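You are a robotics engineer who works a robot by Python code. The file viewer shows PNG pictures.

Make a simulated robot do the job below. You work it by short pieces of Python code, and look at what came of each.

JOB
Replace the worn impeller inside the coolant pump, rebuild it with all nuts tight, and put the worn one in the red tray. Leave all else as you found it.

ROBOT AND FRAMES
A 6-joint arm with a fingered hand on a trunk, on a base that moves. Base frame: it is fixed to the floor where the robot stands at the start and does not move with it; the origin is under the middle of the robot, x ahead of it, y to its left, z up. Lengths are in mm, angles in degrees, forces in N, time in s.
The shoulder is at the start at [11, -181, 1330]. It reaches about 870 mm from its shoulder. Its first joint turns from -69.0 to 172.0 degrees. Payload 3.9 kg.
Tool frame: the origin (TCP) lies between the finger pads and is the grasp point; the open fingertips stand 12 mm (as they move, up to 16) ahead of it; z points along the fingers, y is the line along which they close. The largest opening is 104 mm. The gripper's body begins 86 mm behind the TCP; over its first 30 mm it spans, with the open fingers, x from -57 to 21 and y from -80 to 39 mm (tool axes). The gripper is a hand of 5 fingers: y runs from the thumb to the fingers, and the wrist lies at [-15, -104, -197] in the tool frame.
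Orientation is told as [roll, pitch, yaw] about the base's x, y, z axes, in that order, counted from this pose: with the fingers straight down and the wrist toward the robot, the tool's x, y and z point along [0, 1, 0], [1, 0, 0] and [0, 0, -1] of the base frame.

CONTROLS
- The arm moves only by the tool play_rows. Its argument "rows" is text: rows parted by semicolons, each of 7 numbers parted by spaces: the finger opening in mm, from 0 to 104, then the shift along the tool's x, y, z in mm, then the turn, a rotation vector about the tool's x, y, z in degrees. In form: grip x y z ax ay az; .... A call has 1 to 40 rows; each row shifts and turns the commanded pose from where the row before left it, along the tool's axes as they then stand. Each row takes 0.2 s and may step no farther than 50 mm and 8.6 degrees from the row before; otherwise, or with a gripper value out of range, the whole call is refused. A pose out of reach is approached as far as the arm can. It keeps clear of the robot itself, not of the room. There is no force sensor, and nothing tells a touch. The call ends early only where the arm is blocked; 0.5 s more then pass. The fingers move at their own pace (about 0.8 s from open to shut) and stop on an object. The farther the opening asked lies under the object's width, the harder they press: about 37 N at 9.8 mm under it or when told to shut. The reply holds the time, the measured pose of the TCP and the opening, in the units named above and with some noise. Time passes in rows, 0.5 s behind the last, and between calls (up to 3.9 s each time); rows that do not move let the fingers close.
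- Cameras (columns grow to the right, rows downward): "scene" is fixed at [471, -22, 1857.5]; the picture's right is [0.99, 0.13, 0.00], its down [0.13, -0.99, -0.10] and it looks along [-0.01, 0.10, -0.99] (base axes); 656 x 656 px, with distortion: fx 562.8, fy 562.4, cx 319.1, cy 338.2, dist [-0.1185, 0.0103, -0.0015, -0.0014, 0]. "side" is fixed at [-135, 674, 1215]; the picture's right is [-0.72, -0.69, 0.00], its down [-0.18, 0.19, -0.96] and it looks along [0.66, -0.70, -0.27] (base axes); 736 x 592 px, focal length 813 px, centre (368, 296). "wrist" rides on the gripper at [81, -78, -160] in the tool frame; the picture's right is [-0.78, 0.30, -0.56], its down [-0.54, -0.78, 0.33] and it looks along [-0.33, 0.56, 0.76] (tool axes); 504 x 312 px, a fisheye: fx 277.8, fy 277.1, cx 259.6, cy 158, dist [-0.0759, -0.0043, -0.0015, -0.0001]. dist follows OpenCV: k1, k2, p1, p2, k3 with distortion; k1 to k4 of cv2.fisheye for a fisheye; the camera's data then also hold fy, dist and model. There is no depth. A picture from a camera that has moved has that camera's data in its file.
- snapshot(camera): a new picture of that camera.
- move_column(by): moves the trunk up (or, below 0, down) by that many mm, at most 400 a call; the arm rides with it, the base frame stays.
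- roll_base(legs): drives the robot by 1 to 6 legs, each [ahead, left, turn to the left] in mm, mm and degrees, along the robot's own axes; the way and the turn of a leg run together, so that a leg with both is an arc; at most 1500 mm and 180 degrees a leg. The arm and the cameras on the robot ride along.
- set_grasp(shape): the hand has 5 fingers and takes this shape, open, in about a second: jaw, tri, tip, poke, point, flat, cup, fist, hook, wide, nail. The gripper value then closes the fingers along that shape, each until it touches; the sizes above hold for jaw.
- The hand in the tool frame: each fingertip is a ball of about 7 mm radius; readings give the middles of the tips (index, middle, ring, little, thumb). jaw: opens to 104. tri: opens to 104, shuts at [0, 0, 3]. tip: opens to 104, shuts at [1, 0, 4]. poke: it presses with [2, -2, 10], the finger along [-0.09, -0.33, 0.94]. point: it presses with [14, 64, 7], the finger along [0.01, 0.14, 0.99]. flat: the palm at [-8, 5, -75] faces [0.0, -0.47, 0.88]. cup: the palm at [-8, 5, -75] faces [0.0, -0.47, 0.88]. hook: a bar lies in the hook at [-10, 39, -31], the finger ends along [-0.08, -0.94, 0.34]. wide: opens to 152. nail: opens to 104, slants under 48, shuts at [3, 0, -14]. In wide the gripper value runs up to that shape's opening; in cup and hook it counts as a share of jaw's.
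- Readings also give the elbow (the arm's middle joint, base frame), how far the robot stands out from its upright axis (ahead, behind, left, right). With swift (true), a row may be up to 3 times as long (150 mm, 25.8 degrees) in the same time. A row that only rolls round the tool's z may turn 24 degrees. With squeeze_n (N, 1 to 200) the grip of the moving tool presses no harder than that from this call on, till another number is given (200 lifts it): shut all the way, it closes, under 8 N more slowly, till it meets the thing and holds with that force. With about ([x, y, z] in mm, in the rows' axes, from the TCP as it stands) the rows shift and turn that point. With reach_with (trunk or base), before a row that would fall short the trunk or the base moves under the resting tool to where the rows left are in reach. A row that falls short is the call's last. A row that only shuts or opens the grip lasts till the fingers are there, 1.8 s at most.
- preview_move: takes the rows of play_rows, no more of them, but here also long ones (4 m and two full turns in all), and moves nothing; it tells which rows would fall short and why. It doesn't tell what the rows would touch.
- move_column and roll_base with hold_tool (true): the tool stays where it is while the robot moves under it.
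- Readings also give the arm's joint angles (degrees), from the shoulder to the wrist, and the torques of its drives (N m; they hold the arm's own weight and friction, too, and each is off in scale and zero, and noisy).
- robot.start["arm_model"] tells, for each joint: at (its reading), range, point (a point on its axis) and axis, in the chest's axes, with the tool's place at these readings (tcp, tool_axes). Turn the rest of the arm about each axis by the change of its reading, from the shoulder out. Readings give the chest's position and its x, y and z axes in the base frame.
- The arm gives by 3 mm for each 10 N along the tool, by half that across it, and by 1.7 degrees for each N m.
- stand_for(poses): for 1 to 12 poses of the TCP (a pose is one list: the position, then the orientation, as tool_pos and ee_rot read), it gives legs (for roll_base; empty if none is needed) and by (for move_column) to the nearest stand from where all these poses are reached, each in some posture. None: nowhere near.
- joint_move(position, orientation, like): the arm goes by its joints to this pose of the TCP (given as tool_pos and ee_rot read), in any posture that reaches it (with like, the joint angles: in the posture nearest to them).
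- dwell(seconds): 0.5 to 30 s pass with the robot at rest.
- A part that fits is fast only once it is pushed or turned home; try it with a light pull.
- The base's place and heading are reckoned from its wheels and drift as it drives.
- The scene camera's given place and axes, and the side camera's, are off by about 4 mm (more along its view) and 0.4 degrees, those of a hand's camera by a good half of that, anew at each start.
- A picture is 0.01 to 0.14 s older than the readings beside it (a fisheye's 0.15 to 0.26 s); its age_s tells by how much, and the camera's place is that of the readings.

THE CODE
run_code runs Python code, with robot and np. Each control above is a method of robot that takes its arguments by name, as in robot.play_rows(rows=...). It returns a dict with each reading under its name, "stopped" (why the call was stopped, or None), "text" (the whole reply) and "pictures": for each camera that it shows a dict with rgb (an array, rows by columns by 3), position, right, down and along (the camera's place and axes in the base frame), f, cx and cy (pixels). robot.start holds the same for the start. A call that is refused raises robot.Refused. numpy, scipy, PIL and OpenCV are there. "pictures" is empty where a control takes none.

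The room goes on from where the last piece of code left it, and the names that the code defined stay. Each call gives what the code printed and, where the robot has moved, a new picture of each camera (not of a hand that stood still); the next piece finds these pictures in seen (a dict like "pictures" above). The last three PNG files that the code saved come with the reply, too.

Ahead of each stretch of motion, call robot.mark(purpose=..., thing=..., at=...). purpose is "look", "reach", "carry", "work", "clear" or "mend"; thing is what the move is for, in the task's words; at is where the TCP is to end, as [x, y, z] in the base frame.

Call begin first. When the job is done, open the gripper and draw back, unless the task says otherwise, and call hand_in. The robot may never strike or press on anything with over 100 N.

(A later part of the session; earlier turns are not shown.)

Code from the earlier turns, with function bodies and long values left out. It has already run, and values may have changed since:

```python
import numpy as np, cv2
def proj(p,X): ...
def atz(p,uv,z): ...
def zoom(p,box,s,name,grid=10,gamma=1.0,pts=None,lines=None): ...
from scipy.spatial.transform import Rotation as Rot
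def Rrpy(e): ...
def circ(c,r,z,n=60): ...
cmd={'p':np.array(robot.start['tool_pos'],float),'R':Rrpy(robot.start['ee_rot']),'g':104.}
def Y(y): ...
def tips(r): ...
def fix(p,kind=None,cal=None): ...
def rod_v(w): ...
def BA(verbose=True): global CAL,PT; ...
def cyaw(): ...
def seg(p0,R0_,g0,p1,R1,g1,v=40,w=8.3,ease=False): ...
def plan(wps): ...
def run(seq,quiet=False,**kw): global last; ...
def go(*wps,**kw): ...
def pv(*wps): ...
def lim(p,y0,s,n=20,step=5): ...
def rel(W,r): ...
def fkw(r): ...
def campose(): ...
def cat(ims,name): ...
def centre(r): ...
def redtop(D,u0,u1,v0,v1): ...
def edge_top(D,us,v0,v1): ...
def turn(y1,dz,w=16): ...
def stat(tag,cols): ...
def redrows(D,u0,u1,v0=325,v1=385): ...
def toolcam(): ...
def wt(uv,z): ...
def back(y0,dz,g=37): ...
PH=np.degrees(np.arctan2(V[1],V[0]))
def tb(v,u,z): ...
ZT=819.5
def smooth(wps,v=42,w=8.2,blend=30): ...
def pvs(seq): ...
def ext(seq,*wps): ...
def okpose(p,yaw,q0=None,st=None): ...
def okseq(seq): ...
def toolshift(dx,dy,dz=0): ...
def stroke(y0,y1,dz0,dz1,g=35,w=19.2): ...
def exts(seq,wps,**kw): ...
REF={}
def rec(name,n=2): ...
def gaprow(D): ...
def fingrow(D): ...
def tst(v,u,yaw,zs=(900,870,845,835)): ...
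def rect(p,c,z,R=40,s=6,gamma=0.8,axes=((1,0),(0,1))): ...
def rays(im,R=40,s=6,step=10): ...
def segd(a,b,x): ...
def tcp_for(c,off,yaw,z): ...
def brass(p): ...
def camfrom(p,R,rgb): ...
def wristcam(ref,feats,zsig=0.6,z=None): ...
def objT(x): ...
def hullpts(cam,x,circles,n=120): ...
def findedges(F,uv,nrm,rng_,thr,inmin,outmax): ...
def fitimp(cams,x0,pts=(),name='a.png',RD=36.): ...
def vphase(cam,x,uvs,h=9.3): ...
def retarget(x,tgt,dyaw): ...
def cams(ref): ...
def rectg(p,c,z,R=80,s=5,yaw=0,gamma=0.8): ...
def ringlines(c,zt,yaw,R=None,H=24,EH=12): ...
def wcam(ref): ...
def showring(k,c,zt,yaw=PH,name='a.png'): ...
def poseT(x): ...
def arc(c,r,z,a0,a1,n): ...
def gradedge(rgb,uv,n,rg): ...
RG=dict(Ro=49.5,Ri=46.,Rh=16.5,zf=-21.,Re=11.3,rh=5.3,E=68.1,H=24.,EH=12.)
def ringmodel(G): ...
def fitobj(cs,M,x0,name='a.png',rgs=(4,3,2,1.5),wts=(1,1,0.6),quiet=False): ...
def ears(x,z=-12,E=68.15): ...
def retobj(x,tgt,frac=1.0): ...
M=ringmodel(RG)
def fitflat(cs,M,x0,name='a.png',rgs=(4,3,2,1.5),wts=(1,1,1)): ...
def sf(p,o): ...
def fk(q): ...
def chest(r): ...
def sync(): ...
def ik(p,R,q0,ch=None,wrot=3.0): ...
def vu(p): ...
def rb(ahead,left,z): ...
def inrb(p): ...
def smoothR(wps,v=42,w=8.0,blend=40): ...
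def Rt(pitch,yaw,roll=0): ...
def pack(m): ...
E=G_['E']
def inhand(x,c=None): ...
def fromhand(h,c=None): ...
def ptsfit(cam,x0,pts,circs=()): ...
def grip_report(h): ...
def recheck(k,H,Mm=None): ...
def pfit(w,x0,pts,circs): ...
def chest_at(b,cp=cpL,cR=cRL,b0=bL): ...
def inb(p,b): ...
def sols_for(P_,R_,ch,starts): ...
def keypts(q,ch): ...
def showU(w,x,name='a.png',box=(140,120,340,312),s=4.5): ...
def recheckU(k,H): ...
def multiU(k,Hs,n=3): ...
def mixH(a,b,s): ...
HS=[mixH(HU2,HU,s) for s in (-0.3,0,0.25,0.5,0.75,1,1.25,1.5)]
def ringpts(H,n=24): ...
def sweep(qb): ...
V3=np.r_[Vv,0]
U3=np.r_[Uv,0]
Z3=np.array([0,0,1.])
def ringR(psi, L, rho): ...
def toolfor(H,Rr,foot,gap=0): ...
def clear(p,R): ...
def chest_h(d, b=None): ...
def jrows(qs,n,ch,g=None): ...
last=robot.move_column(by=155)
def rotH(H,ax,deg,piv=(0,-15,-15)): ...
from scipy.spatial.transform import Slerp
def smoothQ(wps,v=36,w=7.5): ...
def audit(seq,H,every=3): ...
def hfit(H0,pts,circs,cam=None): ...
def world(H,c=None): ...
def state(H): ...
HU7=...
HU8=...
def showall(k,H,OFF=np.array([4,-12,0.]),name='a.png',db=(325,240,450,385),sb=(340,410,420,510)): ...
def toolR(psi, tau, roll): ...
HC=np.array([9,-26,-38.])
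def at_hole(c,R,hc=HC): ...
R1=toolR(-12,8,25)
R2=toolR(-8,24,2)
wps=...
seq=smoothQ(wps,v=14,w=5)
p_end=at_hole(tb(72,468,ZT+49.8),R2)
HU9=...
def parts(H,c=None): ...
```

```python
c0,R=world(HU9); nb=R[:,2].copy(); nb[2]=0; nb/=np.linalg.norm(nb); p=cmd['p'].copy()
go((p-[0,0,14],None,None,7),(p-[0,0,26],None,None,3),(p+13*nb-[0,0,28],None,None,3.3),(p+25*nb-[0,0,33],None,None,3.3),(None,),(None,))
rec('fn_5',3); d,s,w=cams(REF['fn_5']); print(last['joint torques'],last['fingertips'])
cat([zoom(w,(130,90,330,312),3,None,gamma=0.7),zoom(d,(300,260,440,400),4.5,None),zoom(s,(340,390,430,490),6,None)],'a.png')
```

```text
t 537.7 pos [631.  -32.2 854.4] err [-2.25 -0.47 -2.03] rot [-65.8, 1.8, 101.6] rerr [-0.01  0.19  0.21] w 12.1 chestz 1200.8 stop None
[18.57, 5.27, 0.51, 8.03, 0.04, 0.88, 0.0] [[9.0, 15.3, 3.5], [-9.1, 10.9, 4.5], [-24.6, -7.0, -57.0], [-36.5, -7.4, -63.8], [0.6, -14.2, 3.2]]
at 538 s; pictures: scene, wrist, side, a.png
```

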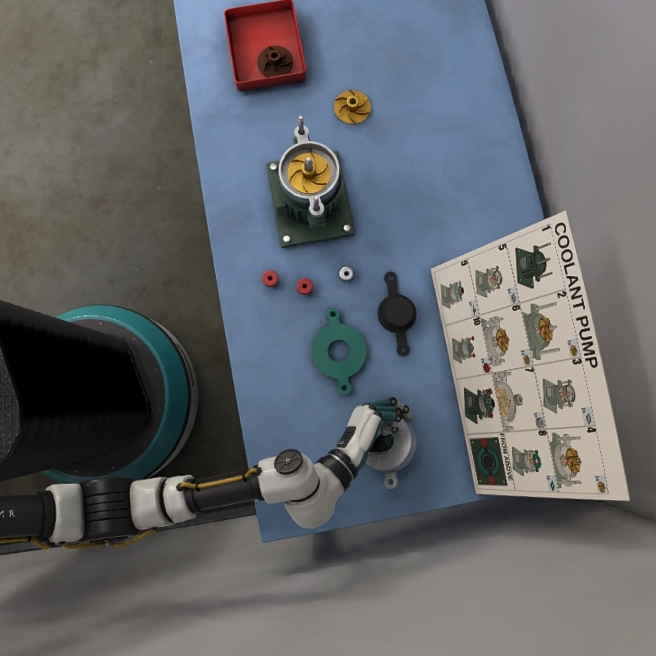

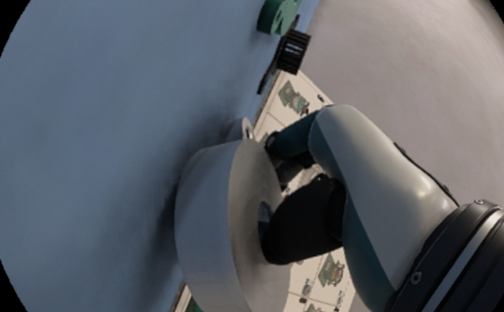

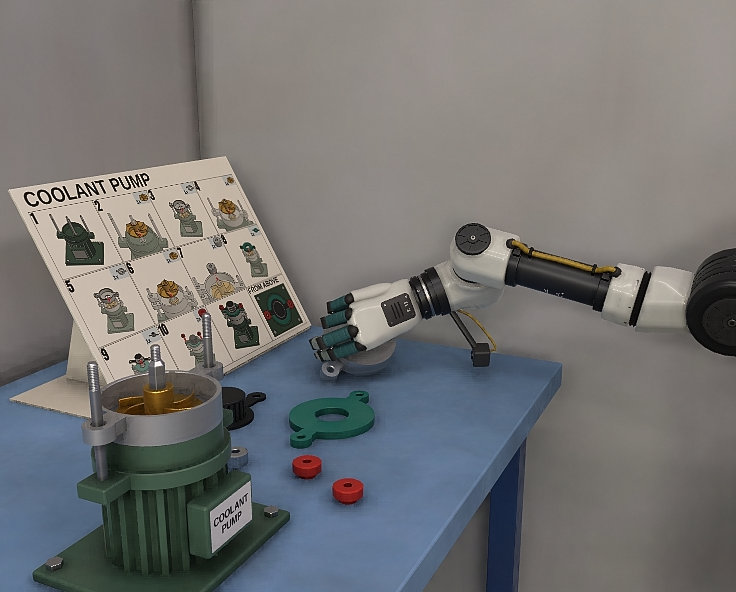

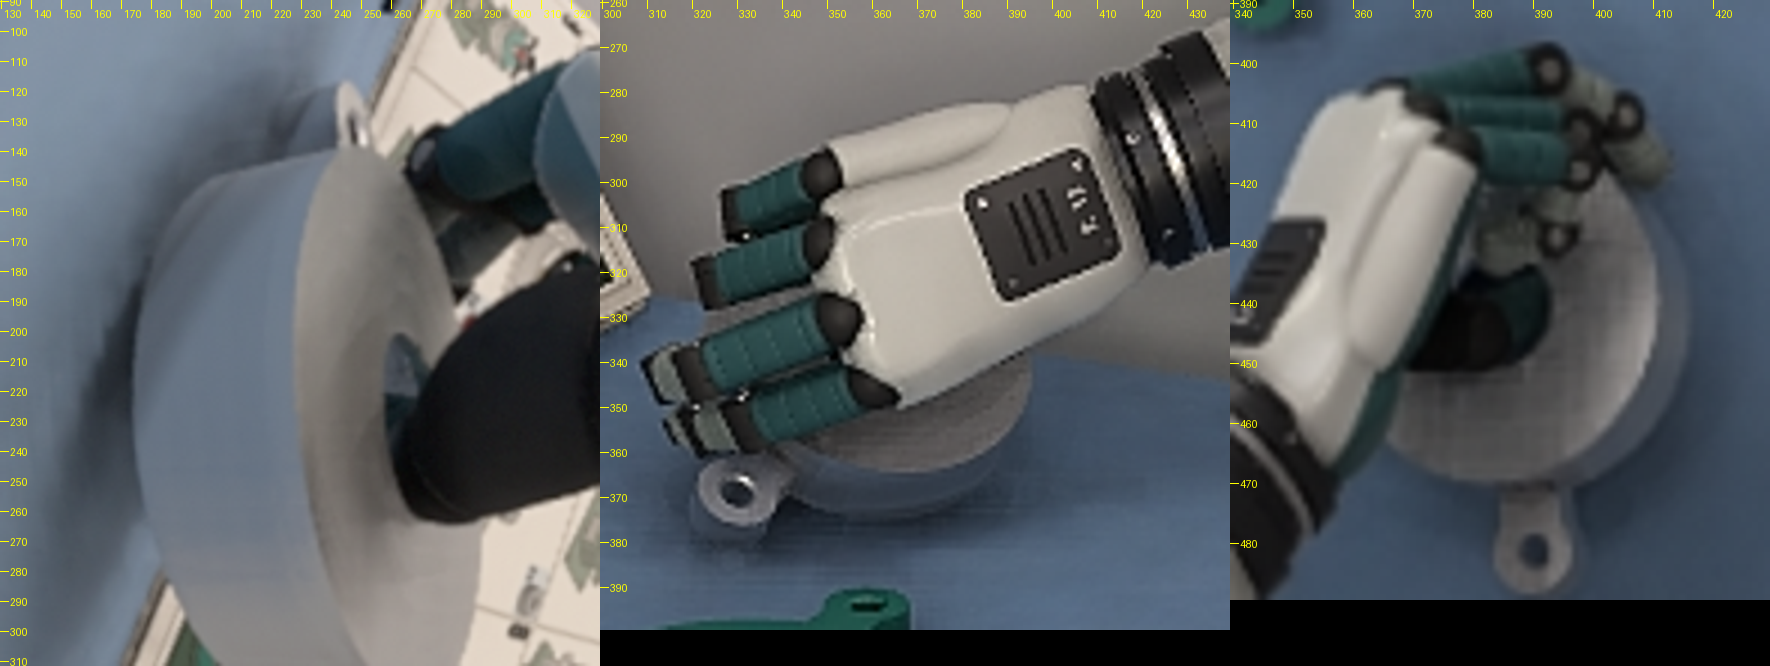

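```python
YL=PH+57; RD=Rrpy((0,-3,YL)); CL=np.array(tb(-55,470,0))
pD=np.array([CL[0],CL[1],ZT+30])+RD@[0,31,0]; pD[2]=ZT+30
sl=Slerp([0,1],Rot.from_matrix([cmd['R'],RD]))
p=cmd['p'].copy()
wps=[(p+[0,0,28],sl(0.08).as_matrix()),(0.5*(p+pD)+[0,0,42],sl(0.55).as_matrix()),(pD+[0,0,12],RD),(pD,RD)]
seq=smoothQ(wps,v=22,w=6.5); audit(seq,HU9)
robot.mark(purpose='mend',thing='upper ring (ring 2), lay it flat on the table to take it by an ear',at=[float(v) for v in pD])
if pvs(seq):
    run(ext(seq,(None,))); print(last['joint angles'])
    HU10=multiU('fn_6',[rotH(rotH(h,(0,1,0),d_),(0,0,1),e,piv=(0,-30,0)) for h in HS[2:]+[HU9] for d_ in (0,10) for e in(0,12,-12)]); state(HU10)
    d,s,w=cams(REF['fn_6']); cat([zoom(d,(340,270,520,440),4,None),zoom(s,(280,390,400,510),6,None)],'b.png')
```

```text
0 [ 93. 432. 869.] [42, 19, 0, 63, 55, -44, -117] 0.0 gaps [  0.  20.  96. 140. 181.] elbow u 472.0 cam r 656
3 [ 79. 433. 891.] [45, 19, 0, 67, 45, -56, -94] 0.0 gaps [ 26.  82. 152. 186. 179.] elbow u 469.0 cam r 638
6 [ 34. 437. 895.] [44, 21, 0, 74, 43, -70, -74] 0.0 gaps [ 44. 132. 186. 214. 182.] elbow u 481.0 cam r 607
9 [-10. 442. 887.] [43, 23, 0, 77, 46, -81, -58] 0.0 gaps [ 50. 164. 196. 226. 185.] elbow u 496.0 cam r 589
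12 [-38. 444. 860.] [45, 24, 0, 70, 51, -87, -49] 0.0 gaps [ 36. 168. 178. 212. 187.] elbow u 500.0 cam r 597
13 [-38. 444. 849.] [44, 24, 0, 69, 51, -86, -50] 0.0 gaps [ 26. 158. 166. 202. 186.] elbow u 499.0 cam r 597
worst 0 steps 17.0 5.9
14 every row is in reach
t 540.9 pos [512.1 -85.7 848. ] err [-0.28 -0.83 -1.5 ] rot [0.2, -2.9, 75.7] rerr [-0.05  0.22  0.14] w 12.4 chestz 1200.8 stop None
[44.2, 23.7, 0.0, 69.7, 50.5, -86.2, -49.0]
score 51 of 61
ring in tool [  4.3 -35.8 -31.1] axis [ 0.15  0.06 -0.99] tips r [53.7 50.1 22.8] depth [-30.6 -34.4 -32.9] az [59. 39. 51.]
[[9.0, 15.3, 3.5], [-8.8, 11.8, 4.4], [-24.6, -7.0, -57.0], [-36.5, -7.4, -63.8], [0.1, -14.8, 2.7]] 12.4
centre [-62. 473. 879.] lean -81.2 plate faces 146 ear dir (V,U,z) [-0.14 -0.98 -0.1 ] foot [-78. 401. 846.] gap 26.6
at 541 s; pictures: scene, wrist, side, a.png, b.png
```

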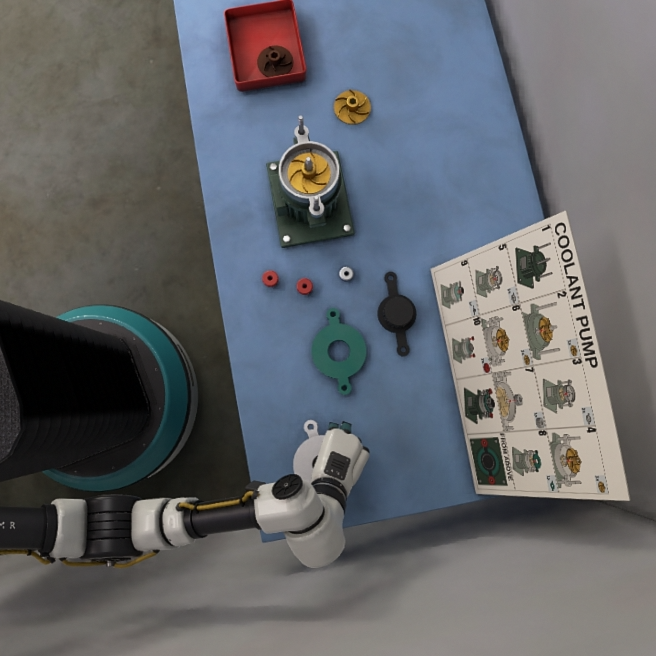

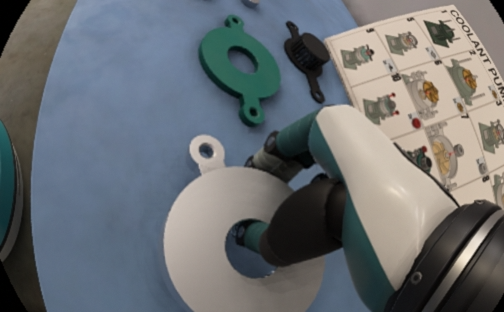

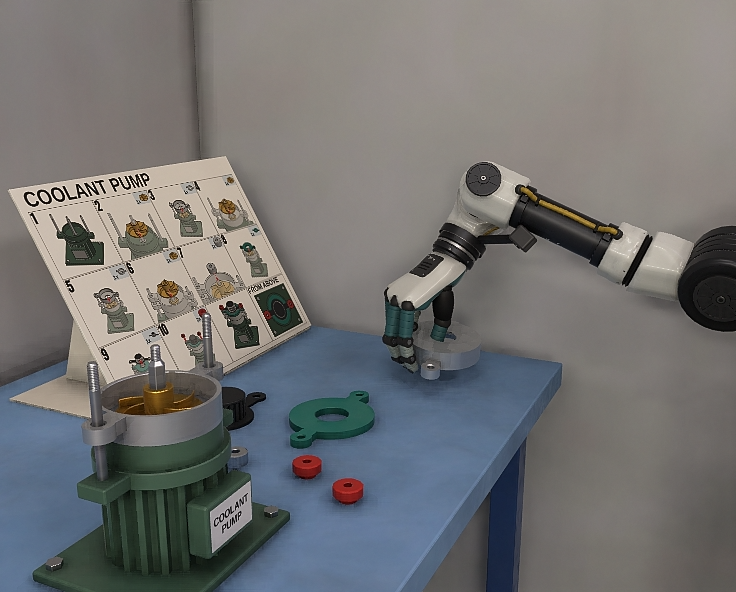

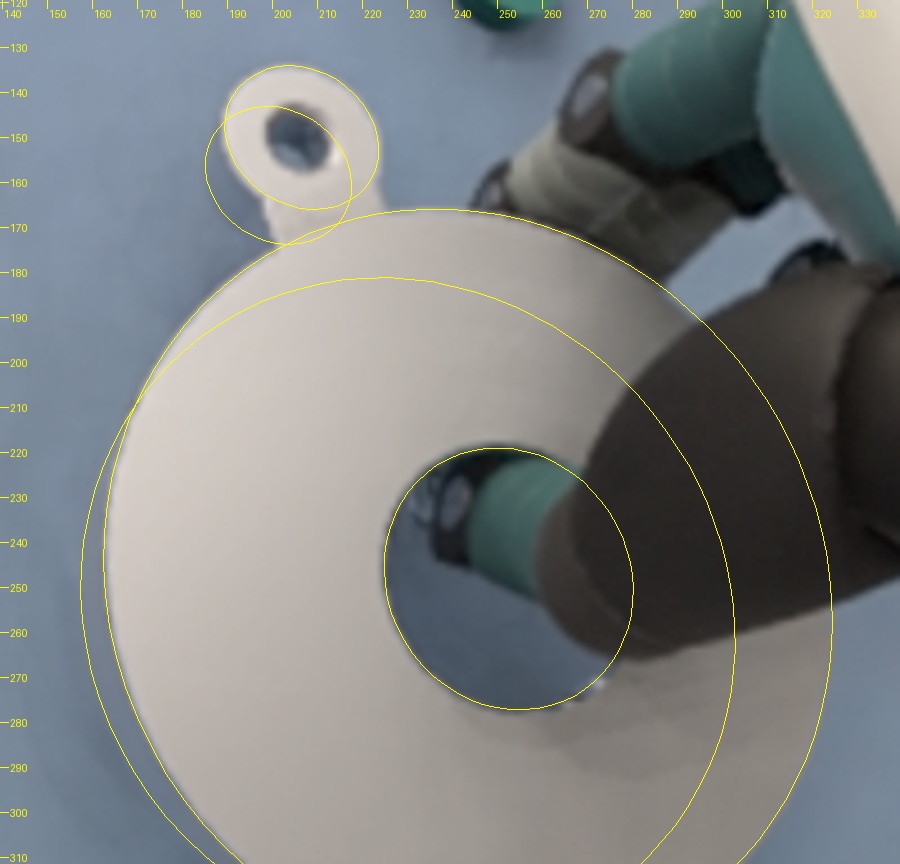

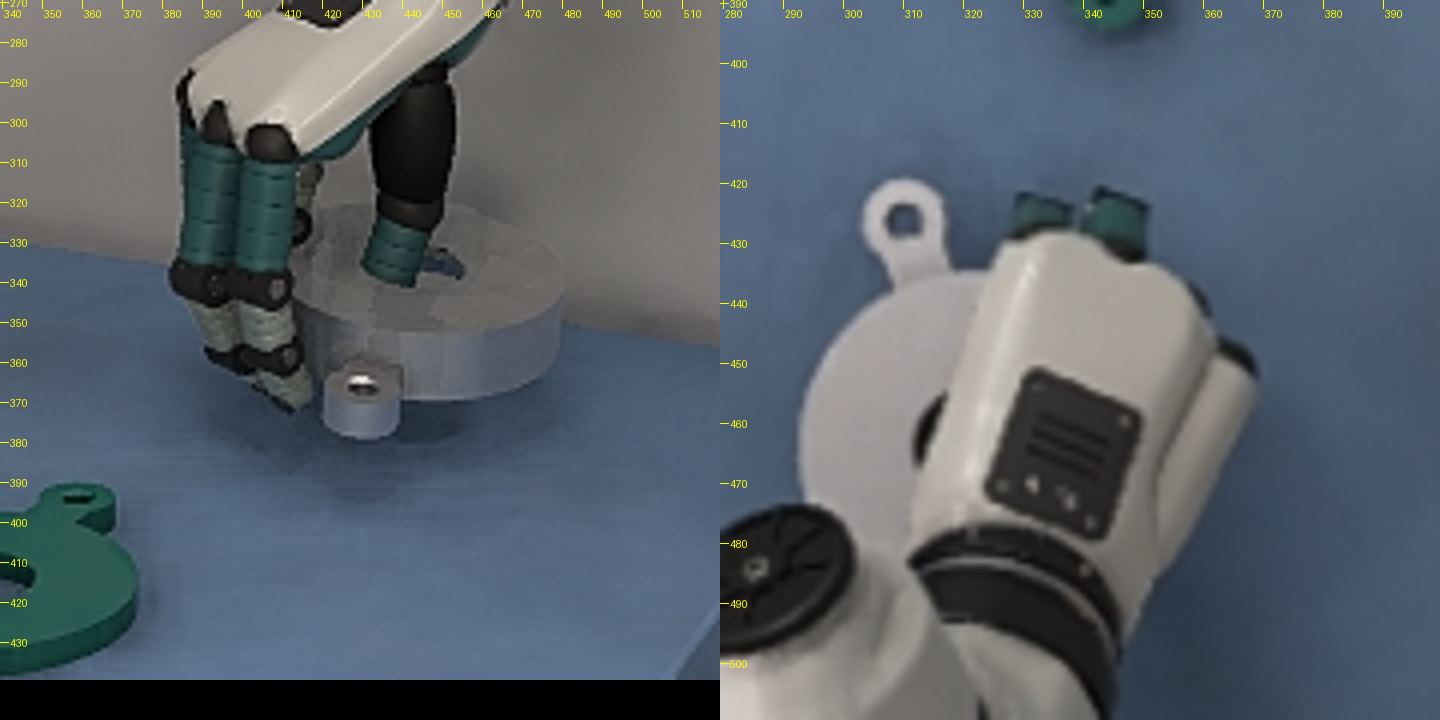

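```python
p=cmd['p'].copy(); p[2]=ZT+15.5
go((p,Y(YL),None,5),(None,None,22),(None,None,29),(None,None,36),(None,None,46),(None,))
print(tips(last)[[0,1,4]]); rec('fn_7',2)
w=wcam(REF['fn_7']); zoom(w,(130,110,330,312),4,'a.png',gamma=0.8)
```

```text
t 543.8 pos [510.4 -86.2 835.4] err [-1.98 -1.33  0.4 ] rot [0.1, -0.1, 75.6] rerr [0.12 0.07 0.03] w 43.9 chestz 1200.8 stop None
[[ 509.18  -56.35  831.76]
 [ 525.94  -59.83  831.64]
 [ 503.   -116.61  832.44]]
at 544 s; pictures: scene, wrist, side, a.png
```

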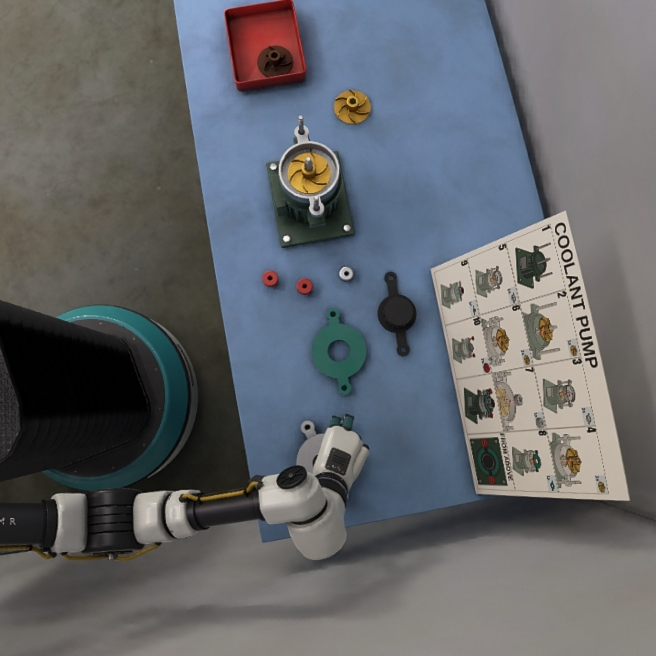

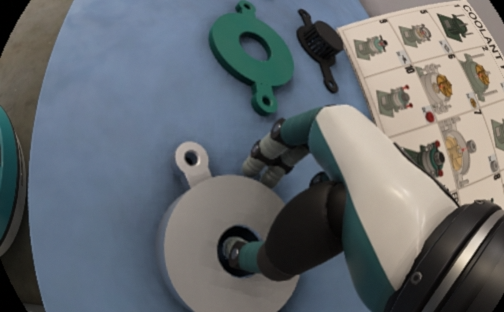

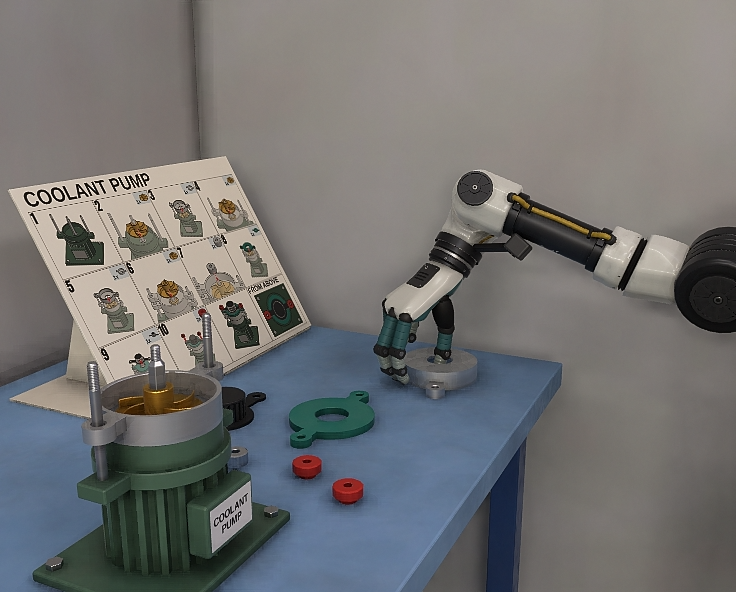

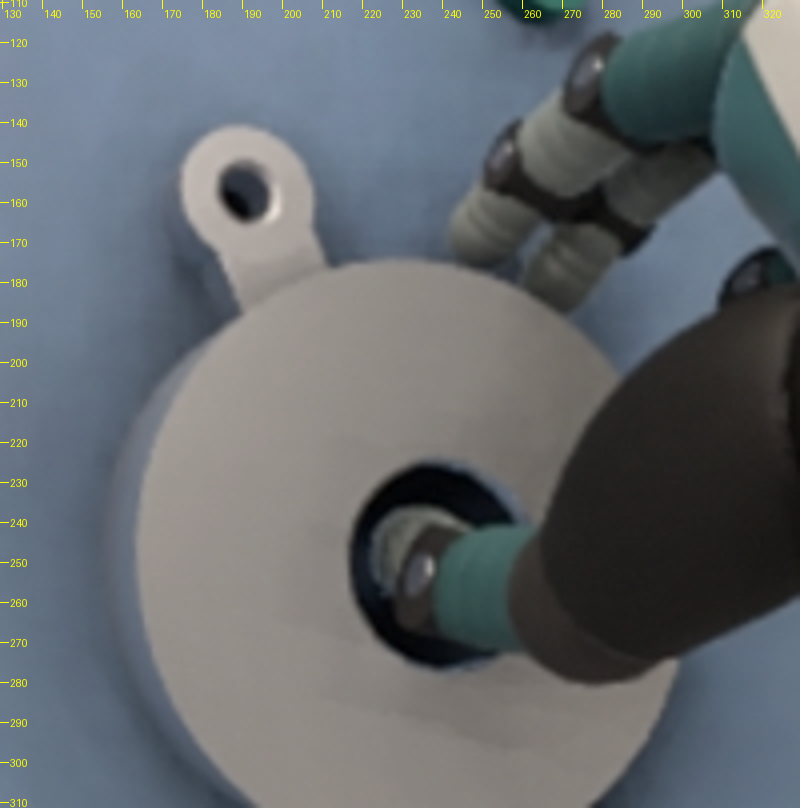

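```python
Mu3=pack([arc((0,0),49.8,0,30,72,10),arc((0,0),49.8,0,110,180,14),arc((0,0),16.8,0,70,230,12),arc((0,E),11.6,-12,-20,100,10)])
c=atz(w,(239,250),ZT+24); e1=atz(w,(191,157.3),ZT+12); ang=np.degrees(np.arctan2(*(e1-c)[1::-1])); print(vu(c),vu(e1),ang-PH,np.linalg.norm((e1-c)[:2]))
xg=fitflat([w],[Mu3],[*c[:2],ZT+24,0,0,ang-90-PH],None); 
CU=xg[:2].copy(); AE=xg[5]+PH+90; dE=np.array([np.cos(np.radians(AE)),np.sin(np.radians(AE))]); EAR=CU-68.1*dE; YE=AE-90; print('ear',vu([*EAR,0]),'yaw',YE,YE-PH)
gE=np.r_[EAR,ZT+11.5]
def flipposes(gE,YE,angs,shift):
    # ring turning about the far ear's lower end; the hand rides with it; shift: drag of the foot along the table at 90 degrees
    R0=Y(YE); xh,yh=R0[:,0],R0[:,1]; out=[]
    for th in angs:
        Rr=Rot.from_rotvec(np.radians(th)*np.cross(Z3,xh)).as_matrix()
        cand=[gE+xh*147.7+Z3*(z_-11.5) for z_ in (0,12)]; P_=[Rr@(gE-c_) for c_ in cand]; k=int(np.argmax([p_[2] for p_ in P_]))
        base=Rr@(gE-cand[0]); out.append((np.r_[(cand[0]+base)[:2]+np.array(shift)*min(th/90,1),ZT+P_[k][2]],Rr@R0))
    return out
ch=chest(last); q=np.array(last['joint angles'])
FT=np.array(tb(10,535,0))[:2]; sh=FT-(EAR+147.7*dE); print('drag',sh)
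for th,(p,R) in zip((0,20,45,70,90,102),flipposes(gE,YE,(0,20,45,70,90,102),sh)):
    q,e,er=ik(p,R,q,ch); k=keypts(q,ch); print(th,vu(p),np.round(q).astype(int).tolist(),round(e,1),np.round(clear(p,R)),{n:vu(v).tolist() for n,v in k.items() if n!='elbow'})
```

```text
[-58. 472. 844.] [-76. 407. 832.] 105.89340903871778 67.43664494528467
flat [ 504.51 -117.55  843.5     0.      0.     16.26] yaw 34.83 n [45] rms 1.13
ear [-37. 538.   0.] yaw 34.8340845452893 16.25904001159497
drag [ 127.95 -103.55]
0 [-37. 538. 831.] [34, 29, 0, 77, 33, -72, -11] 0.0 [  6. 172. 208.] {'fe': [-141.0, 521.0, 1036.0], 'wr': [-133.0, 581.0, 1028.0], 'cam': [-135.0, 482.0, 991.0]}
20 [-21. 556. 881.] [37, 23, 0, 81, 10, -75, -16] 0.0 [ 51. 184. 252.] {'fe': [-140.0, 474.0, 1061.0], 'wr': [-136.0, 534.0, 1071.0], 'cam': [-132.0, 453.0, 1003.0]}
45 [ -7. 558. 932.] [38, 14, 0, 81, -19, -69, -24] 0.0 [ 98. 168. 262.] {'fe': [-138.0, 409.0, 1053.0], 'wr': [-144.0, 463.0, 1082.0], 'cam': [-130.0, 416.0, 988.0]}
70 [  1. 542. 962.] [36, 7, 0, 75, -50, -55, -22] 0.0 [127. 121. 224.] {'fe': [-141.0, 362.0, 995.0], 'wr': [-149.0, 398.0, 1044.0], 'cam': [-123.0, 393.0, 941.0]}
90 [  7. 524. 967.] [34, 5, 0, 64, -81, -46, -6] 0.0 [124.  67. 163.] {'fe': [-145.0, 359.0, 921.0], 'wr': [-149.0, 364.0, 982.0], 'cam': [-113.0, 392.0, 886.0]}
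102 [ -2. 495. 964.] [32, 4, 0, 59, -102, -47, 6] 0.0 [100.  32. 118.] {'fe': [-157.0, 353.0, 878.0], 'wr': [-157.0, 336.0, 938.0], 'cam': [-116.0, 383.0, 852.0]}
at 544 s; pictures: none, as the robot has not moved
```

```python
gE=np.r_[EAR+2*dE,ZT+11.5]
robot.mark(purpose='mend',thing='upper ring (ring 2), take it by an ear',at=[float(v) for v in gE])
p=cmd['p'].copy(); run(plan([(p+[0,0,30],None,None,15)]),quiet=True)
seq=smooth([(np.r_[0.5*(p[:2]+gE[:2]),ZT+52],(YL+YE)/2,42),(gE+[0,0,36],YE,38),(gE+[0,0,22],YE,38)],v=25); seq=ext(seq,(None,))
if pvs(seq):
    run(seq); rec('fe_1',3); w=wcam(REF['fe_1']); print(last['fingertips'],last['joint angles'])
    zoom(w,(110,110,330,300),4.5,'a.png',gamma=0.8,lines=[proj(w,l) for l in (circ(CU,49.8,ZT+24),circ(CU,16.8,ZT+24),circ(EAR,11.6,ZT+12),circ(EAR,5.3,ZT+12))])
```

```text
8 every row is in reach
t 546.7 pos [ 541.3 -172.7  854.1] err [-0.97 -0.9   1.1 ] rot [0.2, -0.2, 34.8] rerr [ 0.28 -0.05 -0.03] w 38.9 chestz 1200.3 stop None
[[8.5, 26.1, 4.8], [-8.7, 27.0, 3.7], [-25.0, -7.3, -55.6], [-36.5, -8.3, -60.2], [0.0, -27.5, 3.6]] [34.9, 29.1, 0.0, 80.1, 32.8, -75.8, -9.4]
at 547 s; pictures: scene, wrist, side, a.png
```

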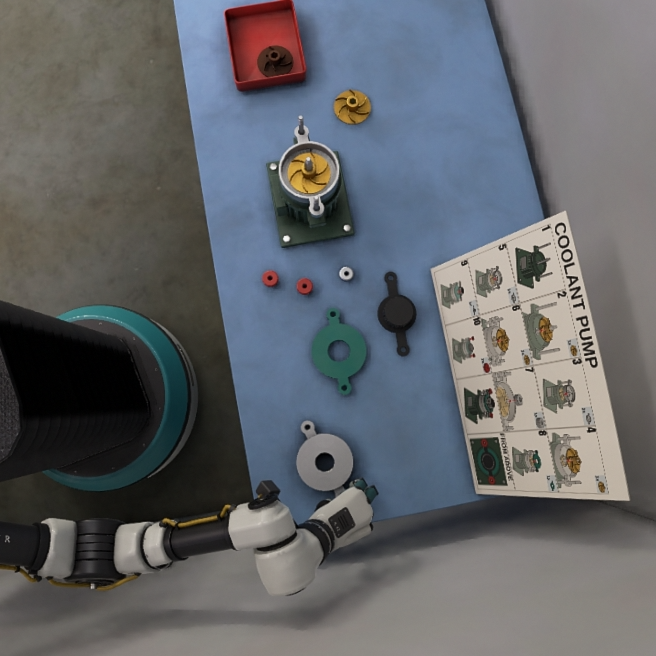

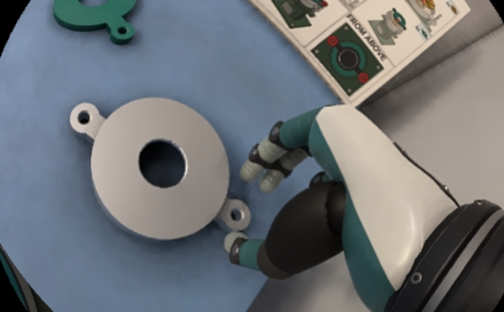

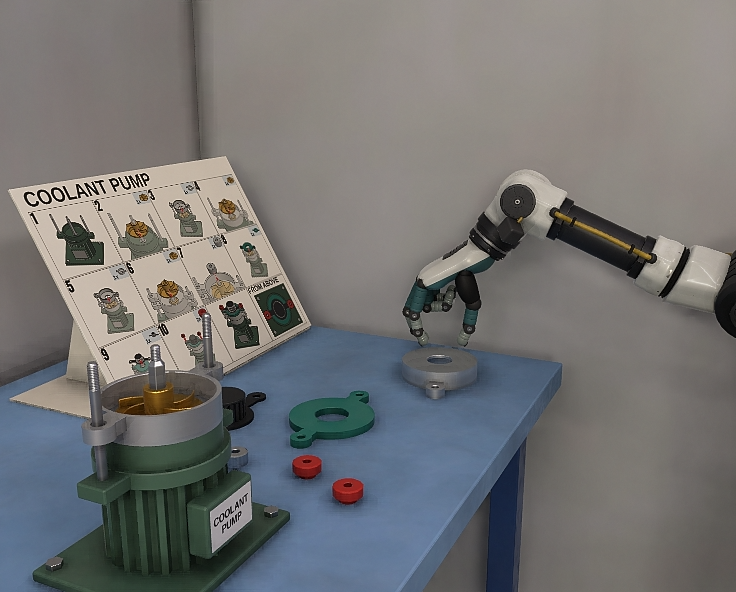

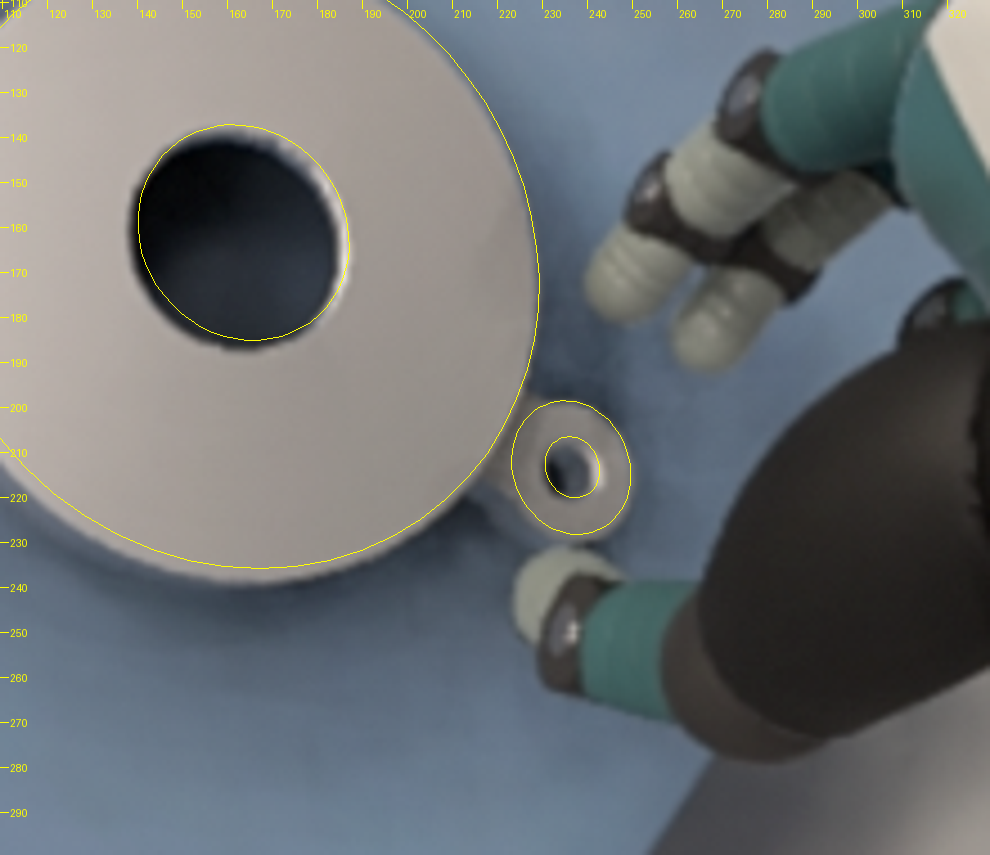

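```python
e=atz(w,(237.3,214.4),ZT+12); e2=atz(w,(84.3,118),ZT+12); print(e[:2]-EAR,np.degrees(np.arctan2(*(e2-e)[1::-1]))-AE,np.linalg.norm(e2-e))
EAR=e[:2]; gE=np.r_[EAR+1.5*dE,ZT+11.3]
go((gE+[0,0,6],None,None,8),(gE,None,None,3),(None,),(None,None,11),(None,),squeeze_n=16); print(last['fingertips'],tips(last)[[0,1,4],2]-ZT)
rec('fe_2',2)
sh=FT-(EAR+147.7*dE)
angs=np.r_[2,5,9,14,19,25]
FP=flipposes(gE,YE,angs,sh)
robot.mark(purpose='mend',thing='upper ring (ring 2), turn it over',at=[float(v) for v in flipposes(gE,YE,[96],sh)[0][0]])
seq=[(p+[0,0,1],R,11) for p,R in FP]; seq=ext(seq,(None,))
run(seq); print(last['fingertips']); rec('fe_3',2)
cat([zoom(REF[k]['W'],(60,80,330,280),2.6,None,gamma=0.8) for k in('fe_2','fe_3')],'a.png'); zoom(REF['fe_3']['D'],(350,240,520,420),5,'b.png')
```

```text
[-0.05 -0.91] 1.0507430286182142 136.41623718892902
t 549.1 pos [ 542.1 -174.   830.9] err [-0.4  -0.88  0.1 ] rot [0.2, 0.0, 35.0] rerr [0.16 0.11 0.17] w 18.7 chestz 1200.3 stop None
[[7.8, 14.3, 2.9], [-10.0, 13.7, 2.6], [-25.0, -7.2, -58.5], [-35.8, -7.3, -64.9], [0.7, -15.7, 1.9]] [8.53 8.77 9.5 ]
t 550.9 pos [ 566.8 -186.2  894.9] err [-0.58  0.08  1.56] rot [-25.0, 0.0, 34.8] rerr [-0.   -0.   -0.03] w 16.1 chestz 1200.3 stop None
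[[7.7, 12.8, 4.0], [-9.3, 14.2, 3.5], [-25.6, -5.4, -66.4], [-36.6, -5.1, -71.0], [0.0, -15.6, 1.8]]
at 551 s; pictures: scene, wrist, side, a.png, b.png
```

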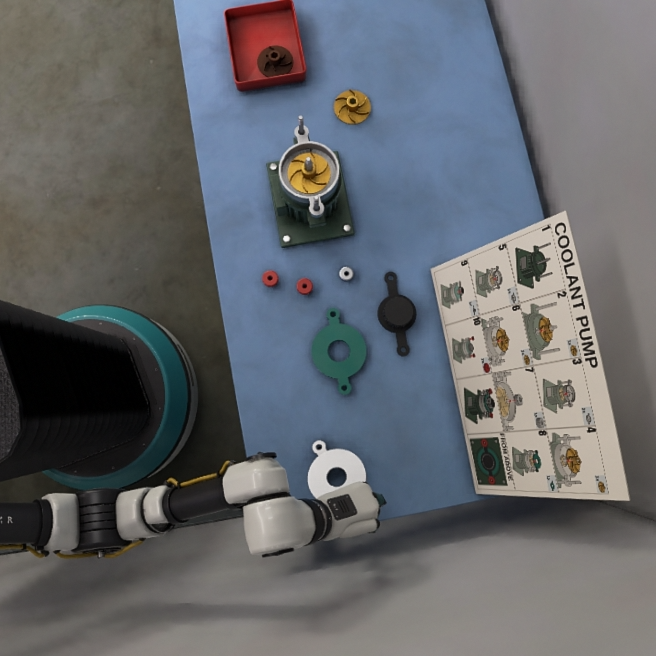

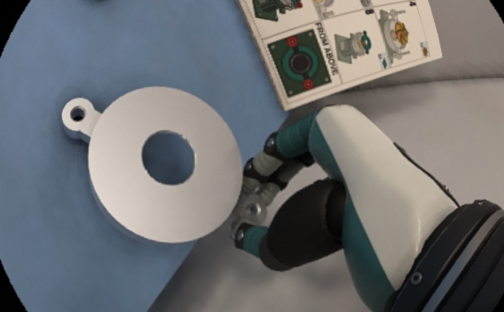

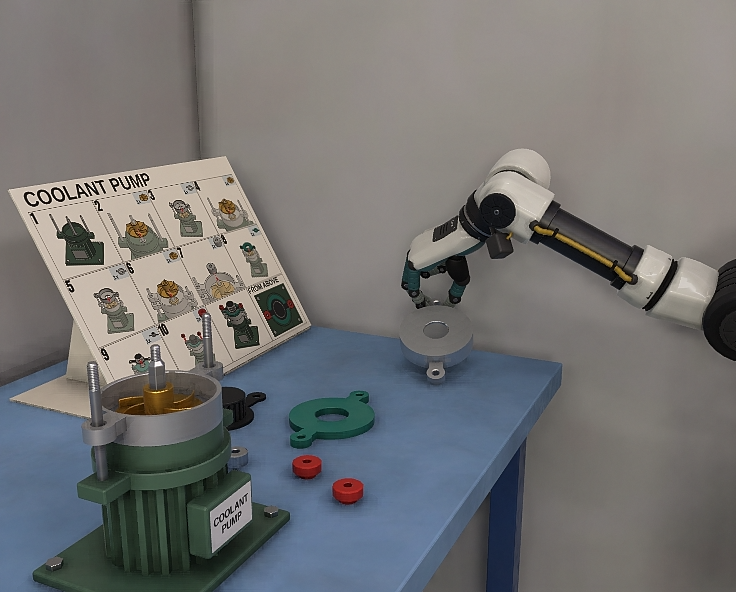

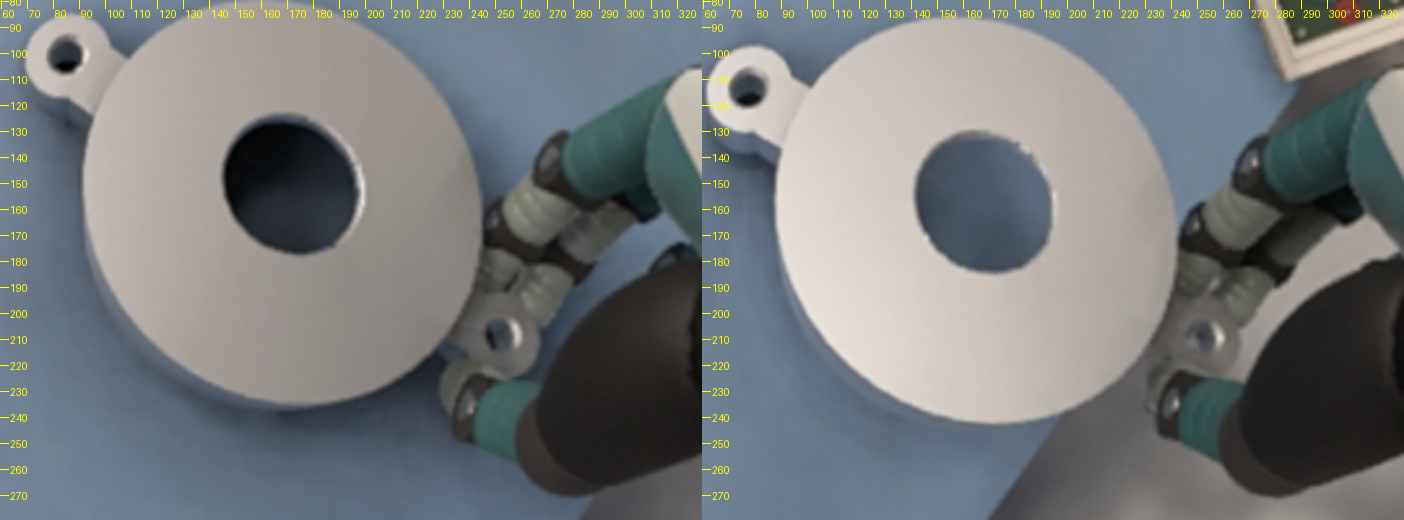

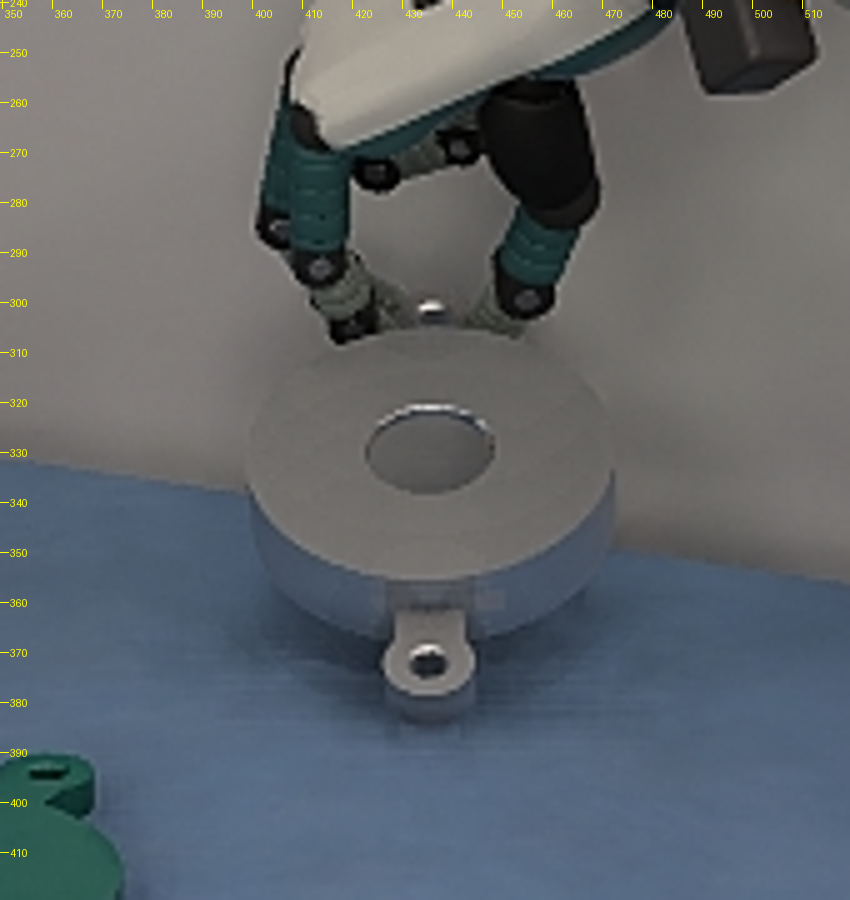

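```python
import inspect
from PIL import Image
r_=rec('flip25',2)
Image.fromarray(r_['W']['rgb']).resize((1008,624),Image.LANCZOS).save('w.png')
Image.fromarray(r_['D']['rgb']).save('d.png')
Image.fromarray(r_['S']['rgb']).resize((984,984),Image.LANCZOS).save('s.png')
for th,(p,R) in zip([25,33,41,49,57,65,73,81,88,94,98],flipposes(gE,YE,[25,33,41,49,57,65,73,81,88,94,98],sh)):
    print(th,np.round(p,1),vu(p),np.round(clear(p,R)))
print(RG, M.keys() if hasattr(M,'keys') else len(M))
```

```text
25 [ 567.4 -186.3  892.3] [-18. 558. 892.] [ 62. 184. 258.]
33 [ 572.2 -186.1  909.6] [-14. 559. 910.] [ 78. 180. 263.]
41 [ 575.8 -183.9  925.1] [-10. 558. 925.] [ 92. 173. 264.]
49 [ 578.2 -180.2  938.5] [ -6. 555. 939.] [104. 163. 260.]
57 [ 579.6 -175.   949.6] [ -3. 551. 950.] [115. 149. 250.]
65 [ 580.3 -168.7  958.2] [ -0. 545. 958.] [123. 133. 236.]
73 [ 580.3 -161.6  964.1] [  2. 538. 964.] [129. 114. 217.]
81 [ 580.  -153.9  967.2] [  4. 531. 967.] [132.  93. 193.]
88 [ 579.7 -147.   967.5] [  6. 524. 968.] [126.  73. 170.]
94 [ 573.7 -136.7  966.9] [  3. 513. 967.] [118.  55. 149.]
98 [ 567.9 -128.3  965.8] [  1. 503. 966.] [109.  44. 134.]
{'Ro': 49.5, 'Ri': 46.0, 'Rh': 16.5, 'zf': -21.0, 'Re': 11.3, 'rh': 5.3, 'E': 68.1, 'H': 24.0, 'EH': 12.0} 3
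at 551 s; pictures: w.png, d.png, s.png
```

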